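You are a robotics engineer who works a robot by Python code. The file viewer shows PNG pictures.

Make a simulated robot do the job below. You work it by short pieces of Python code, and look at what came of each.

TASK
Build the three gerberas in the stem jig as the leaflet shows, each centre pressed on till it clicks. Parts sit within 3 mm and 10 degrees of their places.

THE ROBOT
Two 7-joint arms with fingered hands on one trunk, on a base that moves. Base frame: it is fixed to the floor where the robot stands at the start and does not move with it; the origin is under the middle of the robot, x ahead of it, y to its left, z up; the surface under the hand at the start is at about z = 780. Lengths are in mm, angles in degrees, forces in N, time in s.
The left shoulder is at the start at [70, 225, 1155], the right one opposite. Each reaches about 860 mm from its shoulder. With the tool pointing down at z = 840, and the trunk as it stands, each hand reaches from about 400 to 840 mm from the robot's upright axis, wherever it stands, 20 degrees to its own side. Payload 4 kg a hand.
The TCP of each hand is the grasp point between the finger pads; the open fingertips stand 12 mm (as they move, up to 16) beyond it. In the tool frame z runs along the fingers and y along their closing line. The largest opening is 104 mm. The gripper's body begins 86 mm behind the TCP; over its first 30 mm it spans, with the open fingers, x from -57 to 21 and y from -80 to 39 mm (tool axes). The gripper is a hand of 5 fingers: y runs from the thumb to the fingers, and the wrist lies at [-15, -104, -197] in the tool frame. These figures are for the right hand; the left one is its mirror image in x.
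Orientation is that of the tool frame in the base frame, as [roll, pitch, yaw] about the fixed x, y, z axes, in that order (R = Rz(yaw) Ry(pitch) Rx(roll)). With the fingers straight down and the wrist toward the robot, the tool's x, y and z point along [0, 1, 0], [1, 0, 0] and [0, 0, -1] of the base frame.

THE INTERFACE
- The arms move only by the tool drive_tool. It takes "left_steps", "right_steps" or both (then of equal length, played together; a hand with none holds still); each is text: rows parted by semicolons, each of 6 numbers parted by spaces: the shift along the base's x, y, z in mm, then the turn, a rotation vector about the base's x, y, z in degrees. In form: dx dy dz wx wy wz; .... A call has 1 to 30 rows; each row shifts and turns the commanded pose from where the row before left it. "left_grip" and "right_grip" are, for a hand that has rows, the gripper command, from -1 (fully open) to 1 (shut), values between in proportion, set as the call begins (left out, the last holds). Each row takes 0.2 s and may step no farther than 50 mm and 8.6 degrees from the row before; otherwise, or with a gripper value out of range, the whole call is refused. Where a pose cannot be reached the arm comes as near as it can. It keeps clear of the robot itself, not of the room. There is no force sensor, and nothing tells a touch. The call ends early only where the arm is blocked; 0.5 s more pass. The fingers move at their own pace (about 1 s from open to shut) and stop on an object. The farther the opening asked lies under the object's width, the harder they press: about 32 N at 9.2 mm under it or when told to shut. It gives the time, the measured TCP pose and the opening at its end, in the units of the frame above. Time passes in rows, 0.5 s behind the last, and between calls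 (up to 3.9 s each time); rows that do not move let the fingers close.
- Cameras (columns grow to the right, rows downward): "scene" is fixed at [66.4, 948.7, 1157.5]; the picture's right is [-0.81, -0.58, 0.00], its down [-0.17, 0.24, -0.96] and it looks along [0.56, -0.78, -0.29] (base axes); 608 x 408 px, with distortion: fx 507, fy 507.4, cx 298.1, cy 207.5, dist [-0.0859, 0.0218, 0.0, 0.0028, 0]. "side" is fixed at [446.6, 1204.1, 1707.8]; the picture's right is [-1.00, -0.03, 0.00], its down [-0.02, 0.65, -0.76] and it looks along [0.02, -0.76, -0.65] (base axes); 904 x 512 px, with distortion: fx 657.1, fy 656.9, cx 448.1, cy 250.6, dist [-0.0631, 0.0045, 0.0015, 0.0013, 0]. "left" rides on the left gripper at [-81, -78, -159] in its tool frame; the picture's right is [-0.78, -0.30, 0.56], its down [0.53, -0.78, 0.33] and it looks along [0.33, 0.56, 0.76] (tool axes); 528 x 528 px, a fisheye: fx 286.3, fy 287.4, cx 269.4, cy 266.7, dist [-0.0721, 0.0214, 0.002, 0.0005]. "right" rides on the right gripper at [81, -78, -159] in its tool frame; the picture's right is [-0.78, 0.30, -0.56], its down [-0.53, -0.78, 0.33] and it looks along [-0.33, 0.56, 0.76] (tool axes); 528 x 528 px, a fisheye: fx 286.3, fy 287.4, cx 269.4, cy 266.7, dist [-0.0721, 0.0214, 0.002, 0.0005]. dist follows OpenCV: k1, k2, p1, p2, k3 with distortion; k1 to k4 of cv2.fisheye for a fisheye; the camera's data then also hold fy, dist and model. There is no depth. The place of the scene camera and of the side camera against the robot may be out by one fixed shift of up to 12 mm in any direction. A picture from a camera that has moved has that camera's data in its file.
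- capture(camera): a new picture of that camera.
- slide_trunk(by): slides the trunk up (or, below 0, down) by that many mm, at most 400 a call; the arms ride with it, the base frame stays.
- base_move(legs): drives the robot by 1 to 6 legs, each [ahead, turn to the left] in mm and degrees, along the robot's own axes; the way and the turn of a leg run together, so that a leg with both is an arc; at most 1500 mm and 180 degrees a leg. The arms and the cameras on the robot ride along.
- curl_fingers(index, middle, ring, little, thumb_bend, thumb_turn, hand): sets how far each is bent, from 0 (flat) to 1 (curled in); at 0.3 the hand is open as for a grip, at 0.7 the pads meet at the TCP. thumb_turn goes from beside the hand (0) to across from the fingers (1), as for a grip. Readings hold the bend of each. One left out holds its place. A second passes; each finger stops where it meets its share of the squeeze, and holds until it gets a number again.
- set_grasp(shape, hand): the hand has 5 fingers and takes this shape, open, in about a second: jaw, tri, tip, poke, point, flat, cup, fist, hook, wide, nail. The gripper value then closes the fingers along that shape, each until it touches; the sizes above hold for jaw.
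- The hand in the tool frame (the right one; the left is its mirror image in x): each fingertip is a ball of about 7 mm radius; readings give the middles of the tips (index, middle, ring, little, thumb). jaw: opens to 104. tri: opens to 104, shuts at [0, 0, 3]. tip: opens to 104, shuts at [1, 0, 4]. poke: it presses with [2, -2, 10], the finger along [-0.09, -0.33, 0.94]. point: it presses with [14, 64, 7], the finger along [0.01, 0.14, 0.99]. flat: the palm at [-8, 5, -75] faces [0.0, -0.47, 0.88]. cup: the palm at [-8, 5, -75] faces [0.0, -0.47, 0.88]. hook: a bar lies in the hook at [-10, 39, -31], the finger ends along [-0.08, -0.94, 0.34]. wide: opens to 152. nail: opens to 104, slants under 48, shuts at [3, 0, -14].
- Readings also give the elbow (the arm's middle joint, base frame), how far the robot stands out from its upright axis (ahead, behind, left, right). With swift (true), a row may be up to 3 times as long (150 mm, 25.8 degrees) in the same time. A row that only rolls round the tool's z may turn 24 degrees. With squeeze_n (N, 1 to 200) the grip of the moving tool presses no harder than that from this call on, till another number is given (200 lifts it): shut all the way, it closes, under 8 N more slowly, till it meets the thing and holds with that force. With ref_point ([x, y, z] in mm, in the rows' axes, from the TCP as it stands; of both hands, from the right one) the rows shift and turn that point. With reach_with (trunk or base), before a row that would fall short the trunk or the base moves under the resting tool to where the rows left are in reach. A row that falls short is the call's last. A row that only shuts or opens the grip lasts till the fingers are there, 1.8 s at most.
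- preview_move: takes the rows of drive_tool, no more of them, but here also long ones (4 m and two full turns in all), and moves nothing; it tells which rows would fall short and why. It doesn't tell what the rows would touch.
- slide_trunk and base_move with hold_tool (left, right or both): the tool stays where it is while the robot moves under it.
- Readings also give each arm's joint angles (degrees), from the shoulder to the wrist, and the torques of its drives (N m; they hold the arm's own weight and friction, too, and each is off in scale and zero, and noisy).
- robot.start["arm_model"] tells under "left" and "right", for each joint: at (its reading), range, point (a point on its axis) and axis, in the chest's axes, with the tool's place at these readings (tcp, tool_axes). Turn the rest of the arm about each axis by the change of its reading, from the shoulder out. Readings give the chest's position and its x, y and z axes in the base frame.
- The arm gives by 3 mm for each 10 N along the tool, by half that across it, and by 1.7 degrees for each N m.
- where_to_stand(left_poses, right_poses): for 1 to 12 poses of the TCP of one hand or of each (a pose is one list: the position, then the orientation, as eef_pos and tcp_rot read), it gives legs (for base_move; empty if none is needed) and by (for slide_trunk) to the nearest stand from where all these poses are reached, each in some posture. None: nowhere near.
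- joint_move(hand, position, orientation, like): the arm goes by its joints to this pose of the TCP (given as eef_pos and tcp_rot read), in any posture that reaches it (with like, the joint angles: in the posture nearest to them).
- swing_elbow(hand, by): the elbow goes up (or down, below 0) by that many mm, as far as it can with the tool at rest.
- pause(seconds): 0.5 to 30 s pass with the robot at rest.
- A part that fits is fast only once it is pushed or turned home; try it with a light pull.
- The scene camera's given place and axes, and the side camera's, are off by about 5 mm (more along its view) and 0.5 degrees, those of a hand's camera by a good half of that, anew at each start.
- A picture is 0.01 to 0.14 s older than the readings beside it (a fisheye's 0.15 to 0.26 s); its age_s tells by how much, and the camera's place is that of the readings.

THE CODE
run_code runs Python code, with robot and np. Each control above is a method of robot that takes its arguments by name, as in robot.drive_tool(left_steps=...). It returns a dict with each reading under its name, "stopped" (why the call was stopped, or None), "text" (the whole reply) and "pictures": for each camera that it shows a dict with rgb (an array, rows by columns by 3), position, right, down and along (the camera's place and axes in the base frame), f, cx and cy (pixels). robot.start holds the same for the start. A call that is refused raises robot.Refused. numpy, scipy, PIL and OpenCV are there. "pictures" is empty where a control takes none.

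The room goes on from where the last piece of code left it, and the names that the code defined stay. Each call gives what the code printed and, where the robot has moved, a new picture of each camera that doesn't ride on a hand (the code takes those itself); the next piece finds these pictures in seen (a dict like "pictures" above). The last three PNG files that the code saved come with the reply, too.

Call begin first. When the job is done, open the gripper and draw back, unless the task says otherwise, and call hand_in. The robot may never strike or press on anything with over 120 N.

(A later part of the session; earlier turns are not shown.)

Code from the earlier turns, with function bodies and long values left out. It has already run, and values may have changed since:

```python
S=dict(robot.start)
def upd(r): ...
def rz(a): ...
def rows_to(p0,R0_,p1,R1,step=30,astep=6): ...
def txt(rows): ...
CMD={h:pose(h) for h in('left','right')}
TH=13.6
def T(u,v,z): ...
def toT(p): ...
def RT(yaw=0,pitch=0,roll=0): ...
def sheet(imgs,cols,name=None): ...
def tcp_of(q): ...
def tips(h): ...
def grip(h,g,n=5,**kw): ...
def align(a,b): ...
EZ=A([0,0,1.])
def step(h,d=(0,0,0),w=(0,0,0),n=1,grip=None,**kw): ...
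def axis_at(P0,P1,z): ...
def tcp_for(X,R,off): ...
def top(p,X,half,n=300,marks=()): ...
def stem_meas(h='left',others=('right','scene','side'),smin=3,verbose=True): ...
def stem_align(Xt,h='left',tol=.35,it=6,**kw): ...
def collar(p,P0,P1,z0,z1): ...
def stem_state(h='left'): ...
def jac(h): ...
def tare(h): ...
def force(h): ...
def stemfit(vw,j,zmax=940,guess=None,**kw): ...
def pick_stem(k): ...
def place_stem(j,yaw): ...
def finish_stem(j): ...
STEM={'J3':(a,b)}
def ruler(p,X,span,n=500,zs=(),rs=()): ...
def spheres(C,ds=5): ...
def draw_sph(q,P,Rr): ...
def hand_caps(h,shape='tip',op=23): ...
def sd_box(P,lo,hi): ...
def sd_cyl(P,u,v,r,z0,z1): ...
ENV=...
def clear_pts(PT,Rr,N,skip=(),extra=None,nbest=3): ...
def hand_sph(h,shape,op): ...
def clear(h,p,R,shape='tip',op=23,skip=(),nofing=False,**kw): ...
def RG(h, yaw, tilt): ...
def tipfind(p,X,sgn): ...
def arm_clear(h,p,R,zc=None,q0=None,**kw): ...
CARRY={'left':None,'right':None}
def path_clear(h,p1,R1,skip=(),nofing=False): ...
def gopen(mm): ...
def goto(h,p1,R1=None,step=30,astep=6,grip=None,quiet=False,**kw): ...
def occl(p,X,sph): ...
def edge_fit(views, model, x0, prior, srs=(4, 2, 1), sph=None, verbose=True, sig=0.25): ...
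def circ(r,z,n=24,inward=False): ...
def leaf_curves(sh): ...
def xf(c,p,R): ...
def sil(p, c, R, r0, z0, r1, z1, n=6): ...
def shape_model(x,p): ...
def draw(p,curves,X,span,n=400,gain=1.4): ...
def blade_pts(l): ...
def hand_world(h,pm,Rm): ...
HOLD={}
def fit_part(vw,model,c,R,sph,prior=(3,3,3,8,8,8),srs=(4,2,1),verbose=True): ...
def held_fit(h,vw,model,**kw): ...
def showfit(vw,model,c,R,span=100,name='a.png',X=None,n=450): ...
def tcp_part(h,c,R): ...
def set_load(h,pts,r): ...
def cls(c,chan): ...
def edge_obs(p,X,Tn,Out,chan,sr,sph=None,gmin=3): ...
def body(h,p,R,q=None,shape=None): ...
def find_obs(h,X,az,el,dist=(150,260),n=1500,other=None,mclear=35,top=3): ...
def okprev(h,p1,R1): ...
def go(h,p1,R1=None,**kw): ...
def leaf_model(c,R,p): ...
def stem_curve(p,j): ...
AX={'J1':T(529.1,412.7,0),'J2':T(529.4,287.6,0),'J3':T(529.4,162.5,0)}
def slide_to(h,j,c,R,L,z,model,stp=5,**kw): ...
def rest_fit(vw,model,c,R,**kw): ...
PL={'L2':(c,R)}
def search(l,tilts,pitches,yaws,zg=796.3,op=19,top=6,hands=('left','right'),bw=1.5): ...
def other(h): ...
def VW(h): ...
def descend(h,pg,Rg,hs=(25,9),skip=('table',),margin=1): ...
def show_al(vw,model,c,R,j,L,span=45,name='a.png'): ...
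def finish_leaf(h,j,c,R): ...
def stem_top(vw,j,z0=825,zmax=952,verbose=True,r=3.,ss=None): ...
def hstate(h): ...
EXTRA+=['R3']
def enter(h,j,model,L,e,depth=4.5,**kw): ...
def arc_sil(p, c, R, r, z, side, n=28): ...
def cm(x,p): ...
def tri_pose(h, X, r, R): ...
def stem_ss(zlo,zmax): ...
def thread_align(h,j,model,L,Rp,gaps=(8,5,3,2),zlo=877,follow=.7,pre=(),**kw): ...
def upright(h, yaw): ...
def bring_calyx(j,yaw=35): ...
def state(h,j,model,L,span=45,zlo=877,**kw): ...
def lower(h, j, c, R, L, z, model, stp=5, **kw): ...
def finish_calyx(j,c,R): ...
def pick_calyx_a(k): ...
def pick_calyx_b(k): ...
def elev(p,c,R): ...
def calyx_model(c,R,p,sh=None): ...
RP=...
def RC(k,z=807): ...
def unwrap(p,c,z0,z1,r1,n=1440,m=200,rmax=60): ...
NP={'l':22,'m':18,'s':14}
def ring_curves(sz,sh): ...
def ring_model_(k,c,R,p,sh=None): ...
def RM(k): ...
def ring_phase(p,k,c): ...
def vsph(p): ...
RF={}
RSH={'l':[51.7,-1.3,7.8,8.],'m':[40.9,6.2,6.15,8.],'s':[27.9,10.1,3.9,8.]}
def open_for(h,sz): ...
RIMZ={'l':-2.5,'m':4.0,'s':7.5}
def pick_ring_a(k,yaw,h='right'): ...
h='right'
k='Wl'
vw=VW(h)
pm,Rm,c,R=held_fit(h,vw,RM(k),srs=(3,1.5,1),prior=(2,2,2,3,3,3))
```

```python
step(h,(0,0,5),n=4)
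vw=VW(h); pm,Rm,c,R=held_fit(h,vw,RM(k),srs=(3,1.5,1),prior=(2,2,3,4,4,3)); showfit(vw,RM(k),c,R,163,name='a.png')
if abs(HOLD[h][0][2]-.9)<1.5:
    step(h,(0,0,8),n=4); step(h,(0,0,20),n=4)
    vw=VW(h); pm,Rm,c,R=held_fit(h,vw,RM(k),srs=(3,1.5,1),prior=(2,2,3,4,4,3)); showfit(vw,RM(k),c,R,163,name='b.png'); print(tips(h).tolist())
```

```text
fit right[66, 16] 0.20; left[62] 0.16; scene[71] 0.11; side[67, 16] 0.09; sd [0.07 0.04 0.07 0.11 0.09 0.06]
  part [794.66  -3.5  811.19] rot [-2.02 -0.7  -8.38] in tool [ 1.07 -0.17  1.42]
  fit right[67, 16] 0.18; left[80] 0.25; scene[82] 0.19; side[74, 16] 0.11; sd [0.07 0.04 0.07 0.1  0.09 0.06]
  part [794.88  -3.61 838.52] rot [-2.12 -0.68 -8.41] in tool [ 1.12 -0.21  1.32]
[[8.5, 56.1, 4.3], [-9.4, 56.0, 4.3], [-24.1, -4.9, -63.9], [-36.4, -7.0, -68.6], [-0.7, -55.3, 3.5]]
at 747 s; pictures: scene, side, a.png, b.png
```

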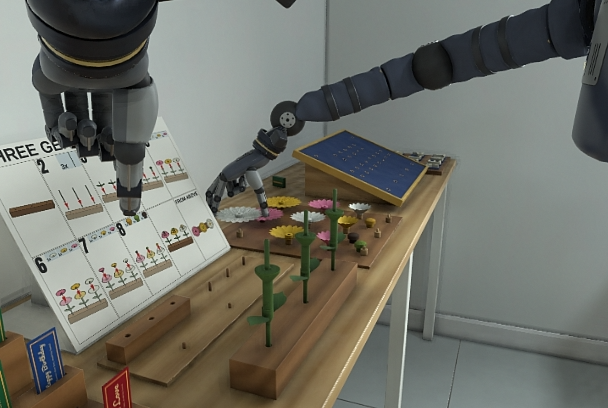

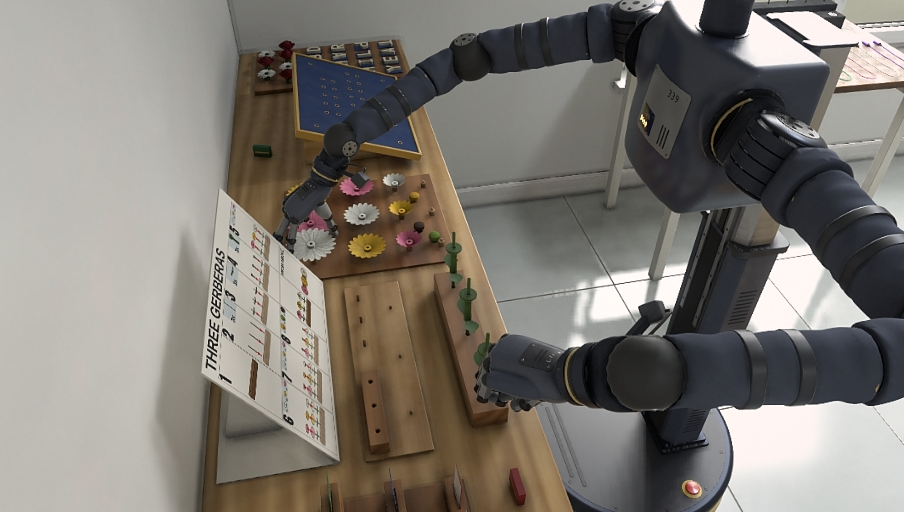

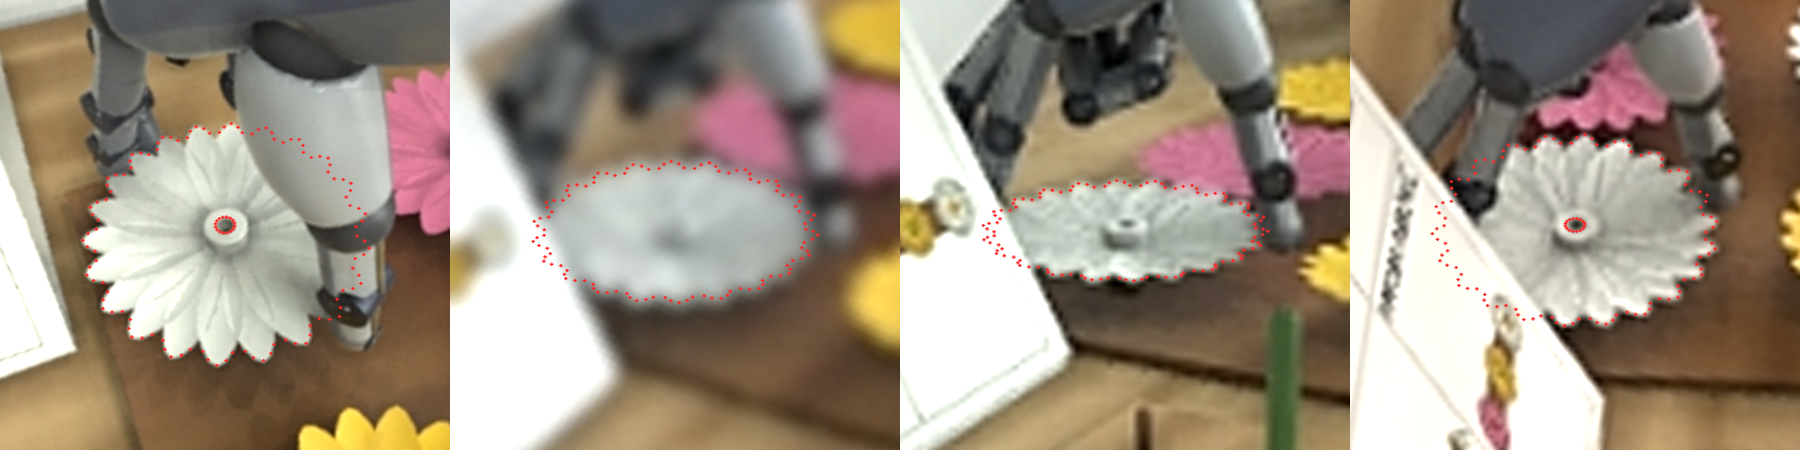

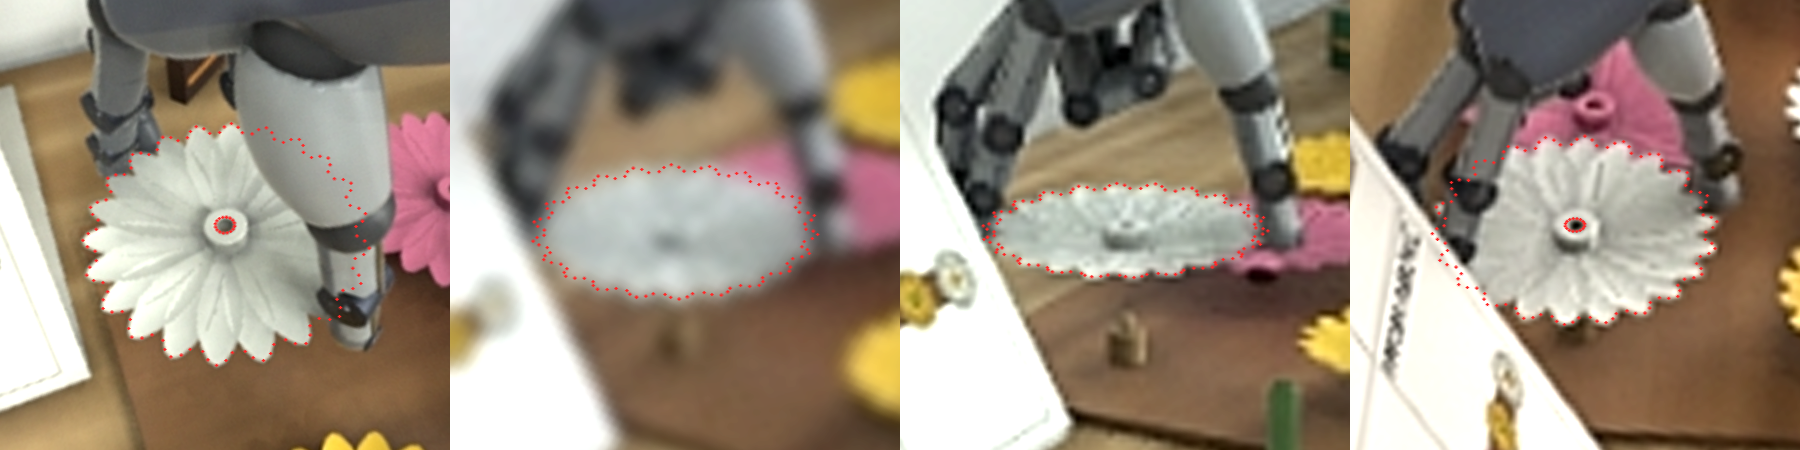

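```python
def canon(h,k,yaw):
    Rp=upright(h,yaw); pit=360/NP[k[1]]; a=np.degrees(np.arctan2(Rp[1,0],Rp[0,0])); b=TH+pit/2+np.round((a-TH-pit/2)/pit)*pit
    return rz(b)
def ring_load(h,k):
    Rt,zt=RSH[k[1]][:2]; th=np.arange(20)*2*np.pi/20
    pts=[(0,0,-4.5)]+[((Rt-4)*np.cos(a),(Rt-4)*np.sin(a),zt-1) for a in th]+[((Rt+8)/2*np.cos(a),(Rt+8)/2*np.sin(a),(zt-8)/2) for a in th[::2]]
    set_load(h,pts,4.5)
def carry_ring(k,j,yaw=37,h='right'):
    ENV.pop(k,None); ENV['peg'+k]=('c',*RP[k],7,786,806); ring_load(h,k); Rp=canon(h,k,yaw)
    p=toT(CMD[h][0]); go(h,T(min(p[0],740),min(p[1],-20) if p[0]>740 else p[1],920),step=10,margin=3)
    go(h,T(min(p[0],690),max(p[1],-60),1030),tcp_part(h,STEM[j][1],Rp)[1],step=15)
    go(h,*tcp_part(h,STEM[j][1]+T(85,0,60),Rp),step=15)
    pre=VW(h); pm,Rm,c,R=held_fit(h,pre,RM(k),srs=(3,1.5,1),prior=(2,2,3,4,4,3)); stem_top(pre,j,ss=stem_ss(926,956))
    sheet([draw(p,RM(k)(c,R,p)+[stem_curve(p,j)],(c+STEM[j][1])/2,240,450) for p in pre],4,'b.png')
    return pre,Rp
pre,Rp=carry_ring('Wl','J3')
c0=RF['Wl'][0]*[1,1,0]
sheet([draw(p,[xf(circ(6,z,12),c0,np.eye(3)) for z in(786,798)],c0+[0,0,796],40,450) for p in (pre[0],pre[2],pre[3])]+[draw(p,[],c0+[0,0,796],40,450) for p in (pre[0],pre[2],pre[3])],3,'a.png')
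```

```text
right [741.46 -20.11 919.8 ] clear ((9.3, 'leaflet2', 'load'), (199.4, 'leaflet7', 'fore'), 533, np.float64(0.0)) fore now (246.8, 'blue') q [  83.   42. -100.   76.   79.  -38.   16.] elb [ 393. -231. 1199.] open 95.4
right [ 689.64   -5.11 1030.3 ] clear ((62.5, 'leaflet5', 'idx1'), (259.8, 'wall', 'fore'), 540, np.float64(0.0)) fore now (278.3, 'wall') q [ 92.  50. -95.  87.  97. -50.  -5.] elb [ 366. -266. 1243.] open 95.4
right [ 616.4   161.69 1018.4 ] clear ((62.1, 'stem3', 'load'), (228.4, 'stem3', 'fore'), 364, np.float64(0.0)) fore now (228.4, 'stem3') q [ 94.  35. -99. 104.  72. -50.  36.] elb [ 420. -202. 1252.] open 95.4
  fit right[51, 16] 0.23; left[70] 0.23; scene[14] 0.38; side[66, 16] 0.13; sd [0.06 0.06 0.08 0.1  0.14 0.08]
  part [ 614.27  163.46 1016.94] rot [-1.03 -0.52  8.19] in tool [ 1.15 -0.07  1.64]
  stem [529.45 162.24] [528.9  162.04] | right n2 +1.62; left n4 -0.03; scene n16 -0.06; side n14 +0.04 sd [0.12 0.54]
at 755 s; pictures: scene, side, b.png, a.png
```

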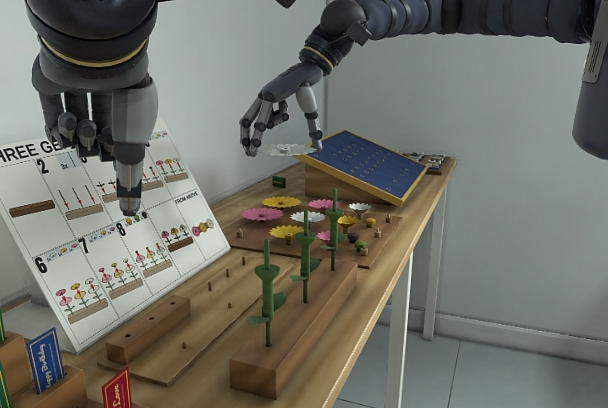

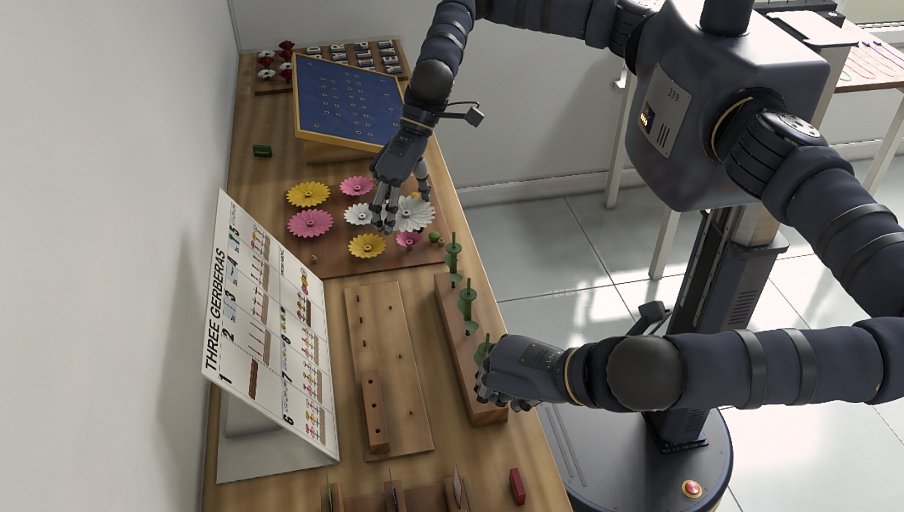

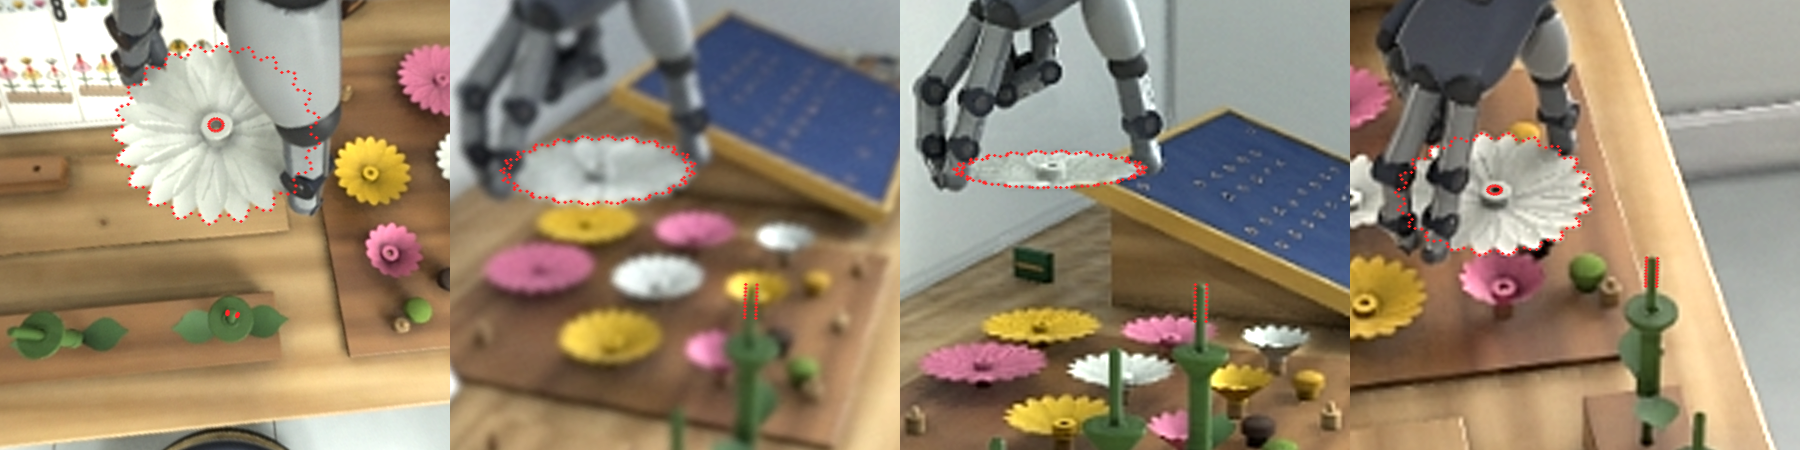

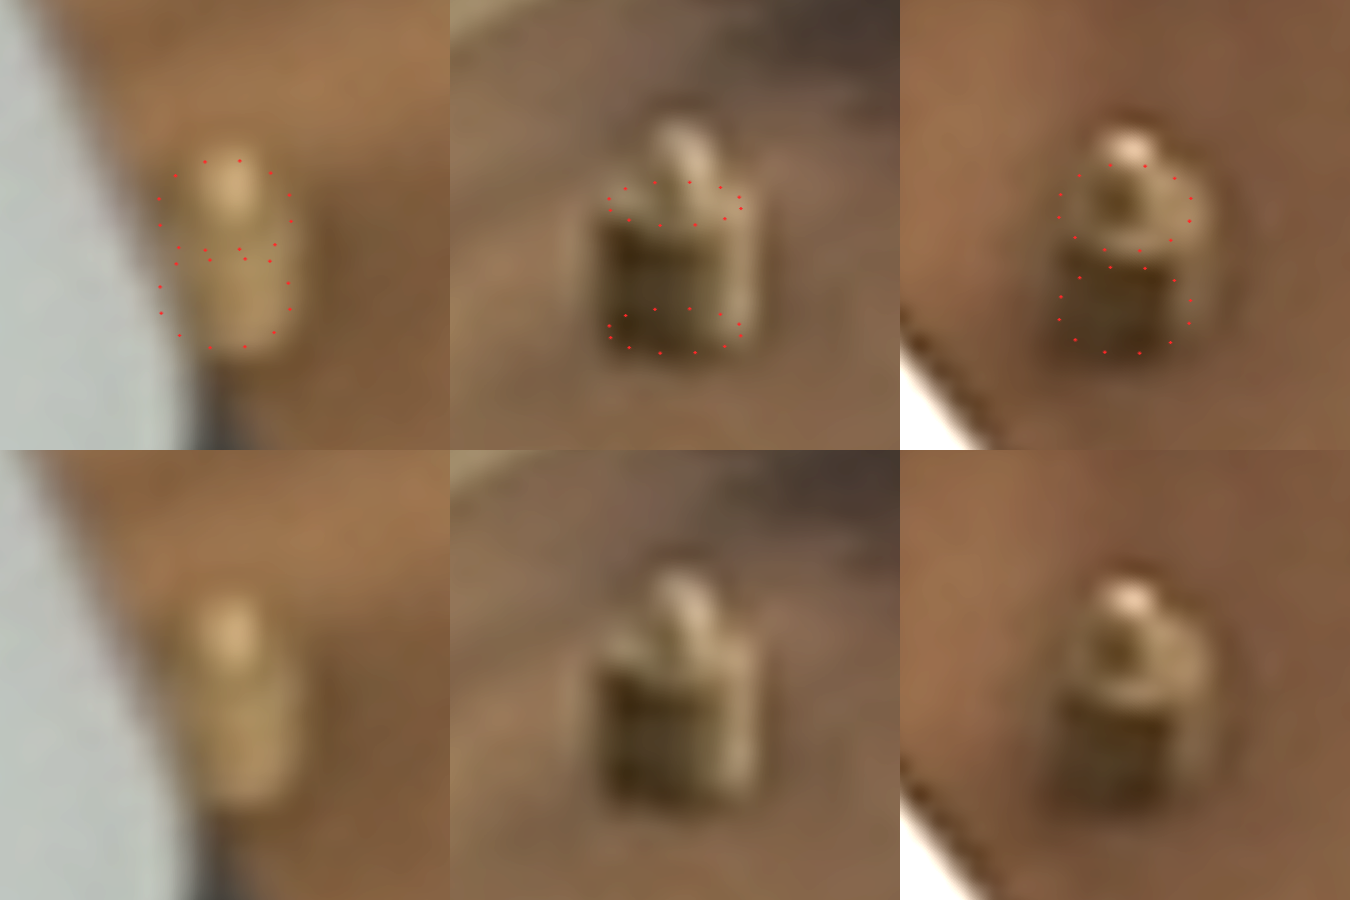

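```python
def pre_views(j,Rp,h='right',offs=((-5,-80),(-5,75)),dz=38):
    out=[]
    for du,dv in offs:
        go(h,*tcp_part(h,AX[j]+T(du,dv,958+dz),Rp),step=15); vw=VW(h); stem_top(vw,j,ss=stem_ss(926,957)); out+=[vw[0]]
    out+=vw[2:]; stem_top(out,j,ss=stem_ss(926,957))
    sheet([draw(p,[stem_curve(p,j)],STEM[j][1]-[0,0,12],60,450) for p in out],4,'b.png'); return out
pre=pre_views('J3',Rp)
print([p.get('n') for p in pre])
```

```text
right [524.92  82.07 997.2 ] clear ((38.1, 'stem3', 'load'), (229.8, 'stem3', 'fore'), 382, np.float64(0.0)) fore now (252.9, 'stem3') q [  92.   56. -101.  126.   66.  -49.   39.] elb [ 334. -288. 1237.] open 95.4
  stem [529.52 162.3 ] [528.89 162.39] | right n18 -0.01; left n3 -0.47; scene n19 +0.03; side n15 -0.02 sd [0.09 0.13]
right [525.1  236.77 997.4 ] clear ((28.0, 'stem3', 'load'), (201.0, 'stem3', 'fore'), 285, np.float64(0.0)) fore now (201.8, 'stem3') q [ 89.  27. -98. 117.  56. -58.  60.] elb [ 441. -159. 1233.] open 95.4
  stem [529.43 162.4 ] [529.07 162.27] | right n8 +0.01; left n1 -0.45; scene n16 -0.05 sd [0.32 0.19]
  stem [529.5 162.2] [528.91 162.41] | right n18 +0.00; right n8 +0.04; scene n17 -0.06; side n1 +0.33 sd [0.1  0.08]
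[37, 25, None, None]
at 761 s; pictures: scene, side, b.png
```

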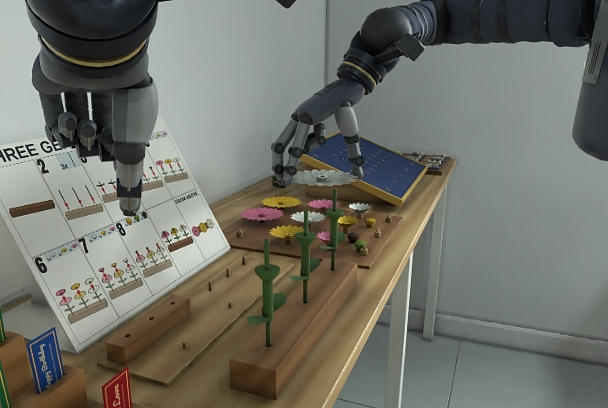

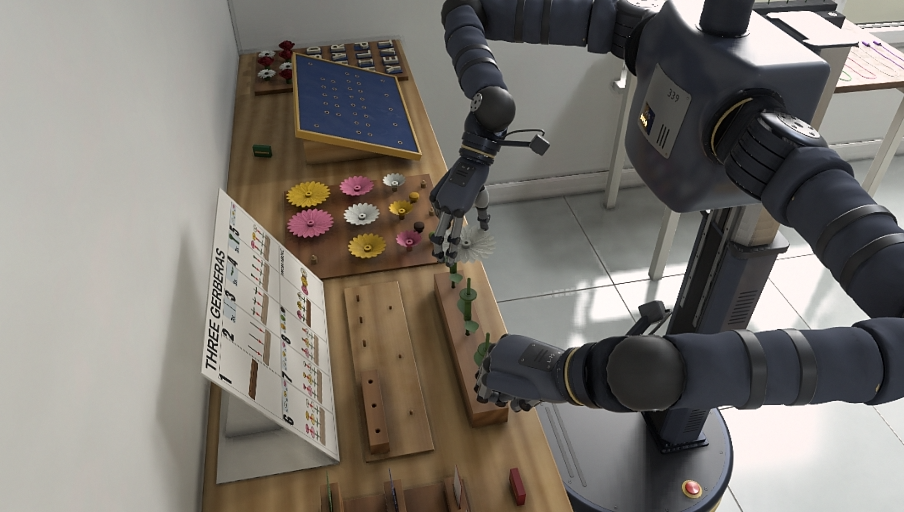

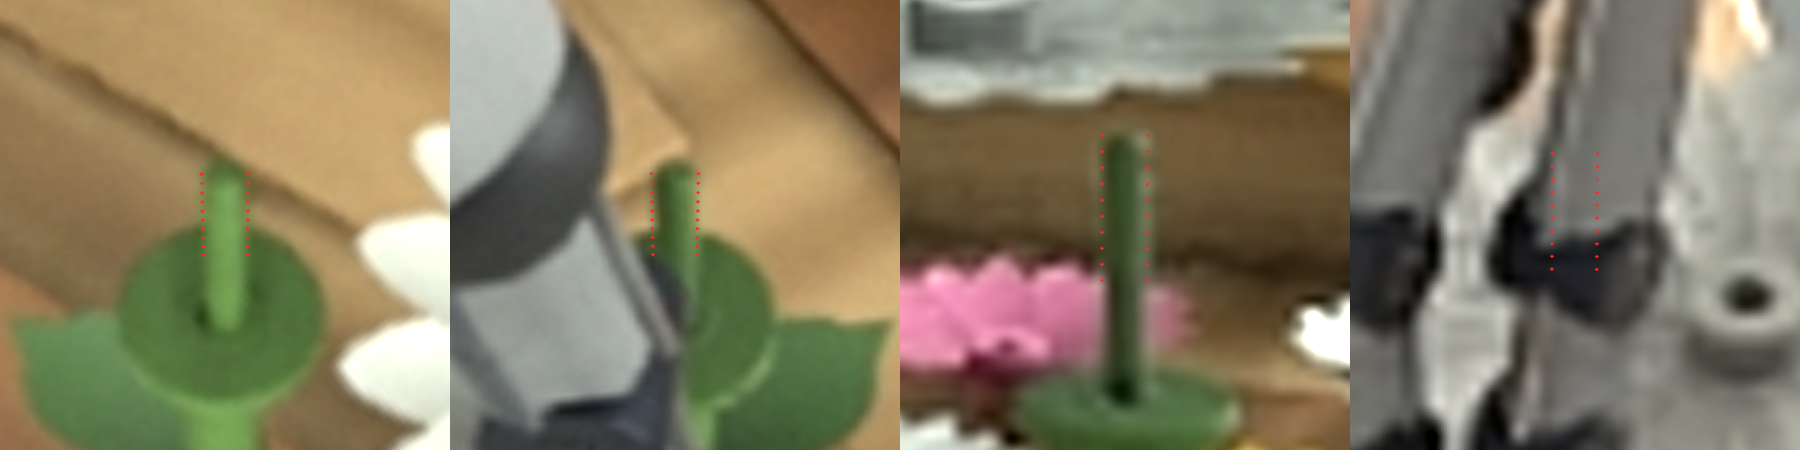

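```python
KG=dict(srs=(1.5,1),prior=(.6,.6,.6,1.5,1.5,1))
def align_ring(k,j,pre,Rp,h='right'):
    go(h,*tcp_part(h,STEM[j][1]+[0,0,9+26],Rp),step=12,skip=('stem'+j[1],))
    go(h,*tcp_part(h,STEM[j][1]+[0,0,9+13],Rp),step=12,skip=('stem'+j[1],))
    vw,c,R,e=thread_align(h,j,RM(k),9,Rp,zlo=926,pre=pre,**KG); 
    X=c-R[:,2]*9; sp=RSH[k[1]][0]*2+25
    sheet([draw(p,RM(k)(c,R,p)+[stem_curve(p,j)],X,sp,450) for p in vw]+[draw(p,[xf(circ(3.5,0,12),c,R),xf(circ(8,0,16),c,R),stem_curve(p,j)],X,45,450) for p in vw],4,'a.png'); print(e,[v.get('n') for v in vw])
    return vw,c,R,e
vw,c,R,e=align_ring('Wl','J3',pre[:2],Rp)
```

```text
right [530.25 161.54 993.3 ] clear ((32.4, 'stem2', 'load'), (203.1, 'stem3', 'fore'), 317, np.float64(0.0)) fore now (211.4, 'stem3') q [  91.   41. -100.  122.   59.  -53.   52.] elb [ 398. -228. 1237.] open 95.4
right [530.27 159.48 982.5 ] clear ((48.8, 'calJ3', 'load'), (200.7, 'stem3', 'fore'), 362, np.float64(0.0)) fore now (200.9, 'stem3') q [  89.   41. -101.  122.   56.  -52.   53.] elb [ 398. -229. 1229.] open 95.4
  fit right[68, 15] 0.19; left[63] 0.27; scene[34] 0.20; side[32, 16] 0.23; sd [0.06 0.05 0.07 0.1  0.11 0.06]
  part [528.83 162.19 980.58] rot [-0.83 -0.65  7.98] in tool [ 1.32 -0.28  1.32]
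  stem [529.51 162.22] [529.01 162.43] | left n2 -0.52; scene n18 -0.14; side n5 +0.11; right n18 -0.02; right n7 +0.11 sd [0.09 0.09]
  MOUTH err [  0.06   0.36 -13.28] turn [0.72 0.56 0.2 ]
  fit right[68, 16] 0.20; left[65] 0.24; scene[31] 0.19; side[28, 16] 0.16; sd [0.06 0.05 0.07 0.1  0.11 0.06]
  part [529.36 162.83 975.06] rot [-0.64 -0.64  8.05] in tool [ 1.27 -0.17  1.69]
  stem [529.48 162.12] [529.   162.42] | right n1 +0.73; left n2 -0.46; scene n20 -0.15; side n2 +0.42; right n18 -0.04; right n7 +0.10 sd [0.09 0.08]
  MOUTH err [-0.47 -0.31 -7.76] turn [0.51 0.55 0.13]
  fit right[68, 16] 0.22; left[63] 0.19; scene[34] 0.23; side[28, 16] 0.15; sd [0.06 0.05 0.07 0.11 0.11 0.06]
  part [528.9  162.78 971.61] rot [-0.73 -0.72  8.  ] in tool [ 1.22 -0.18  1.71]
  stem [529.5  162.23] [529.02 162.42] | right n2 -0.14; left n3 -0.56; scene n20 -0.05; side n1 +0.33; right n18 -0.02; right n7 +0.11 sd [0.09 0.08]
  MOUTH err [ 0.01 -0.25 -4.31] turn [0.62 0.63 0.19]
  fit right[67, 16] 0.22; left[62] 0.19; scene[39] 0.19; side[30, 16] 0.16; sd [0.06 0.05 0.07 0.1  0.1  0.06]
  part [528.6  162.99 971.22] rot [-0.81 -0.59  7.98] in tool [ 1.3  -0.28  1.41]
  stem [529.5  162.04] [528.99 162.44] | right n2 +0.35; left n1 -0.11; scene n22 -0.11; side n1 +0.34; right n18 -0.04; right n7 +0.10 sd [0.09 0.08]
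  MOUTH err [ 0.29 -0.42 -3.92] turn [0.65 0.5  0.2 ]
  fit right[68, 16] 0.22; left[63] 0.22; scene[35] 0.25; side[27, 16] 0.14; sd [0.06 0.05 0.07 0.11 0.11 0.07]
  part [528.01 162.97 968.83] rot [-0.72 -0.75  7.95] in tool [ 1.28 -0.24  1.68]
  stem [529.51 162.12] [529.02 162.45] | right n1 +0.34; left n3 -0.14; scene n20 -0.08; right n18 -0.03; right n7 +0.13 sd [0.09 0.08]
  MOUTH err [ 0.88 -0.42 -1.53] turn [0.57 0.66 0.23]
[ 0.19 -0.04 -1.53] [34, 24, None, None]
at 770 s; pictures: scene, side, a.png
```

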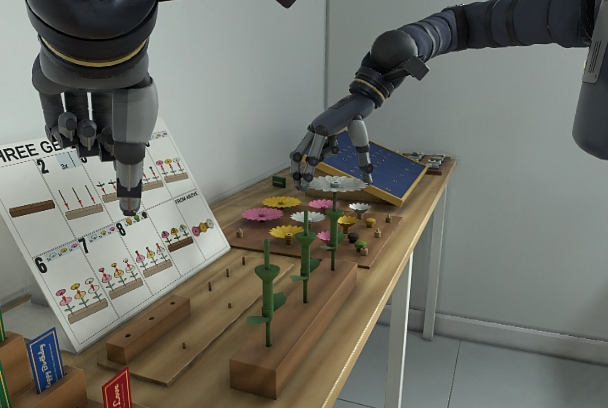

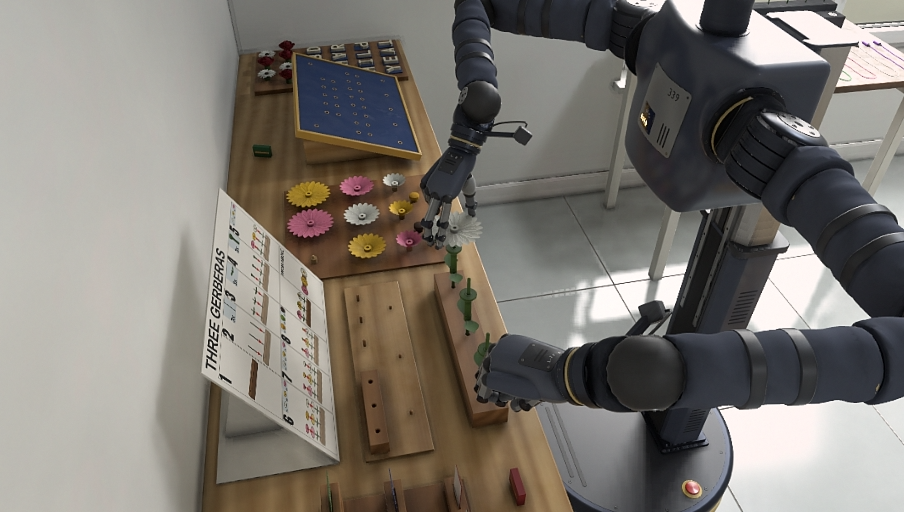

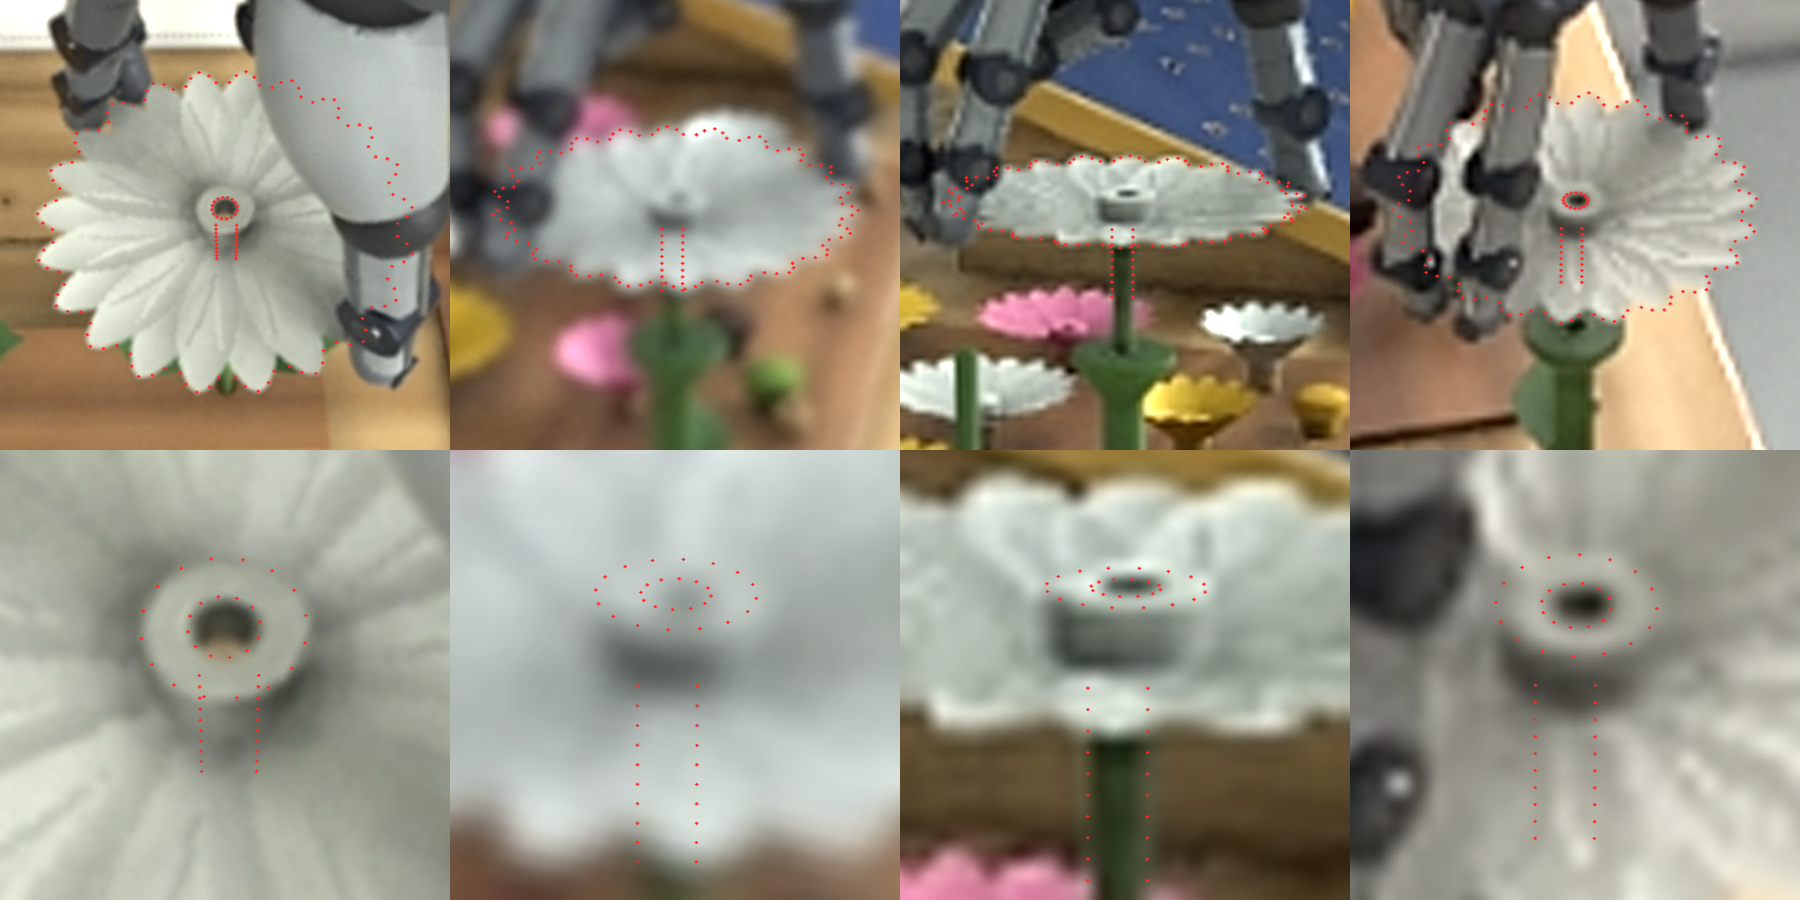

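```python
e=T(.5,-.25,-1.53)
vw,c,R=enter('right','J3',RM('Wl'),9,e,depth=4,zlo=926,srs=(2.5,1.2),prior=(1,1,2,3,3,1))
```

```text
fit right[68, 16] 0.20; left[65] 0.18; scene[43] 0.32; side[31, 15] 0.13; sd [0.06 0.05 0.07 0.1  0.11 0.06]
  part [529.32 162.64 963.63] rot [-0.69 -0.7   8.02] in tool [ 1.28 -0.24  1.67]
  stem [529.51 162.39] [529.75 161.54] | right n2 +0.10; left n1 -0.10; scene n16 -0.01; side n1 +0.96 sd [1.61 2.67]
  mouth z 954.6 off [ 0.3  -0.99] force [ 0.5  -0.49 -0.35]
slip 0.01
at 773 s; pictures: scene, side, a.png
```

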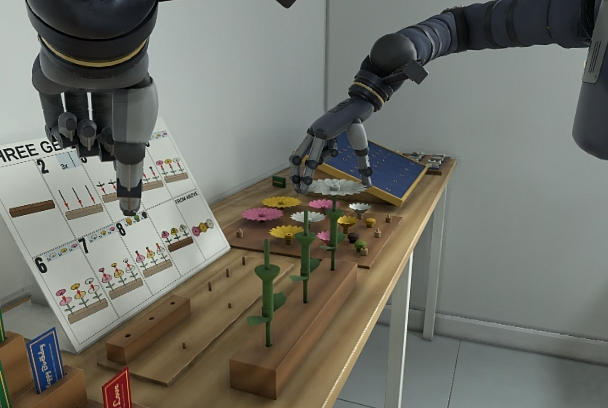

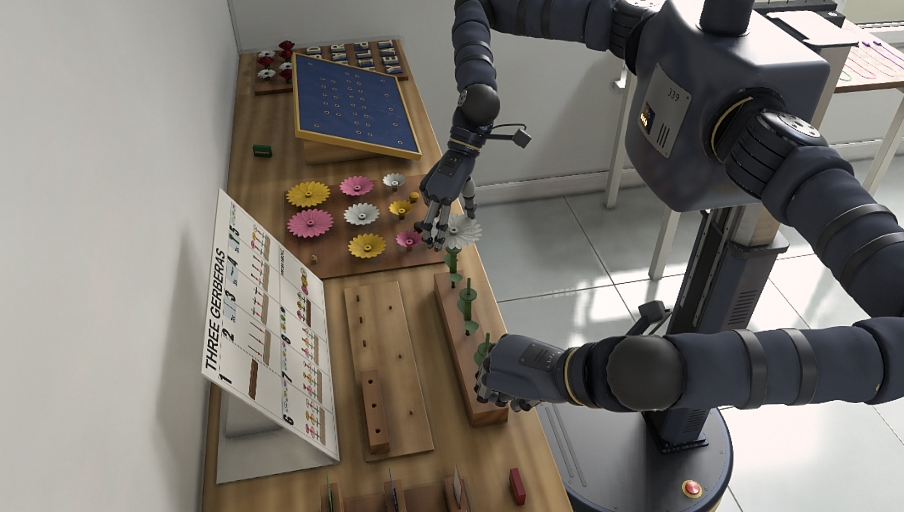

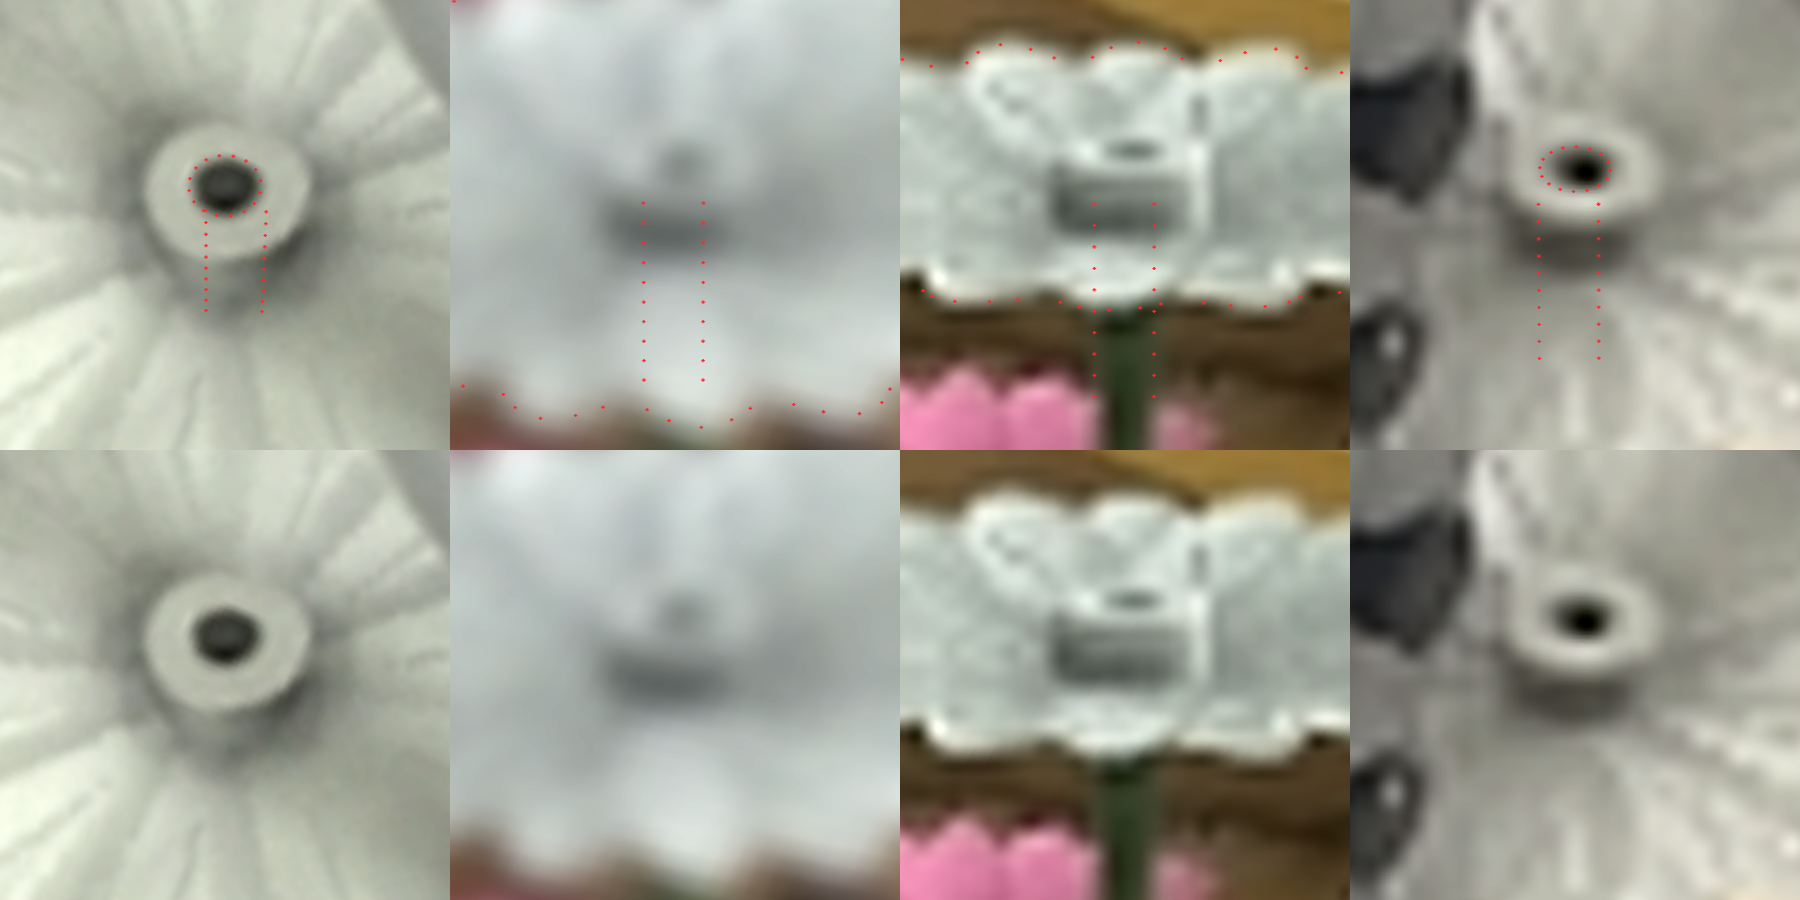

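```python
ZB={'l':922.,'m':931.,'s':940.}
def finish_ring(k,j,c,R,h='right'):
    zb=ZB[k[1]]; kw=dict(zlo=926,srs=(2.5,1.2),prior=(1,1,2,3,3,1),span=70)
    for z in ([zb+18] if k[1]!='s' else [])+[zb+5,zb+.4]: vw,c,R=lower(h,j,c,R,9,z,RM(k),stp=4,**kw)
    if k[1]=='l': grip(h,-1,n=4)
    open_for(h,k[1]); step(h,(0,0,12),n=3); go(h,CMD[h][0]+[0,0,70],margin=3,step=15)
    STEM[j]=(AX[j]+[0,0,820],AX[j]+[0,0,958])
    vw=VW(h); c,R=rest_fit(vw,RM(k),c,R,srs=(3,1.5,1),prior=(3,3,3,5,5,3)); stem_top(vw,j,ss=stem_ss(zb+11,957)); showfit(vw,RM(k),c,R,130,name='b.png'); PL[k]=(c,R)
    u,v,_=toT(AX[j]); ENV['r'+k]=('c',u,v,RSH[k[1]][0]+.5,zb,zb+9.5+max(0,RSH[k[1]][1]))
finish_ring('Wl','J3',c,R)
```

```text
clear ((29.6, 'stem3', np.str_('rng1')), (173.6, 'stem3', 'fore'), 369, np.float64(0.0))
  fit right[68, 15] 0.21; left[73] 0.26; scene[40] 0.22; side[36, 15] 0.20; sd [0.06 0.05 0.07 0.1  0.11 0.06]
  part [529.3  162.58 948.67] rot [-0.08 -0.08  8.05] in tool [ 1.29 -0.23  1.6 ]
  stem [527.98 167.07] [520.8  188.68] | scene n13 -0.01; side n2 +0.38 sd [1.81 2.97]
  mouth z 939.7 off [-7.56 23.24] force [ 0.1   0.09 -0.17]
clear ((22.3, 'stem3', np.str_('rng1')), (162.8, 'stem3', 'fore'), 373, np.float64(0.0))
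  fit right[71, 13] 0.20; left[75] 0.19; scene[39] 0.18; side[40, 12] 0.18; sd [0.05 0.05 0.07 0.09 0.11 0.06]
  part [529.64 162.95 935.84] rot [-0.27 -0.24  8.11] in tool [ 1.29 -0.22  1.52]
  stem [527.3  169.51] [517.32 202.86] | scene n9 +0.02 sd [3.19 5.12]
  mouth z 926.8 off [-10.11  32.42] force [ 1.36  1.77 -1.56]
clear ((20.7, 'stem3', np.str_('rng1')), (159.3, 'stem3', 'fore'), 374, np.float64(0.0))
  fit right[70, 14] 0.17; left[67] 0.20; scene[40] 0.15; side[42, 13] 0.12; sd [0.05 0.05 0.07 0.09 0.1  0.06]
  part [528.8  162.33 931.2 ] rot [-0.42 -0.18  8.05] in tool [ 1.35 -0.23  1.46]
  stem [526.91 170.2 ] [515.   206.81] | scene n7 -0.01 sd [3.17 5.13]
  mouth z 922.2 off [-10.74  35.04] force [-0.3  -1.18  0.54]
right open 101.5 bend [0.3, 0.3, 0.96, 0.97, 0.32, 0.97] tips [[8.6, 57.4, 3.4], [-8.2, 59.5, 3.7], [-24.9, -6.2, -55.8], [-37.0, -9.5, -62.2], [0.4, -58.6, 1.5]]
open [[7.0, 61.0, 1.5], [-10.6, 66.5, 2.4], [-25.2, -7.5, -55.9], [-37.3, -8.3, -62.8], [-0.1, -64.0, 0.6]]
right [ 529.14  160.78 1015.5 ] clear ((34.6, 'stem3', 'rng1'), (200.1, 'stem3', 'fore'), 355, np.float64(0.0)) fore now (231.7, 'stem3') q [ 93.  42. -98. 123.  64. -54.  50.] elb [ 396. -232. 1244.] open 113.6
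  fit right[103, 14] 0.11; left[88] 0.17; scene[75] 0.22; side[82, 15] 0.13; sd [0.04 0.04 0.06 0.09 0.08 0.05]
  rest [528.85 162.05 931.02] rot [-0.2  -0.06  6.85]
  stem [529.61 162.48] [529.05 162.21] | right n12 -0.02; scene n18 -0.02; side n12 -0.05 sd [0.1  0.08]
at 784 s; pictures: scene, side, a.png, b.png
```

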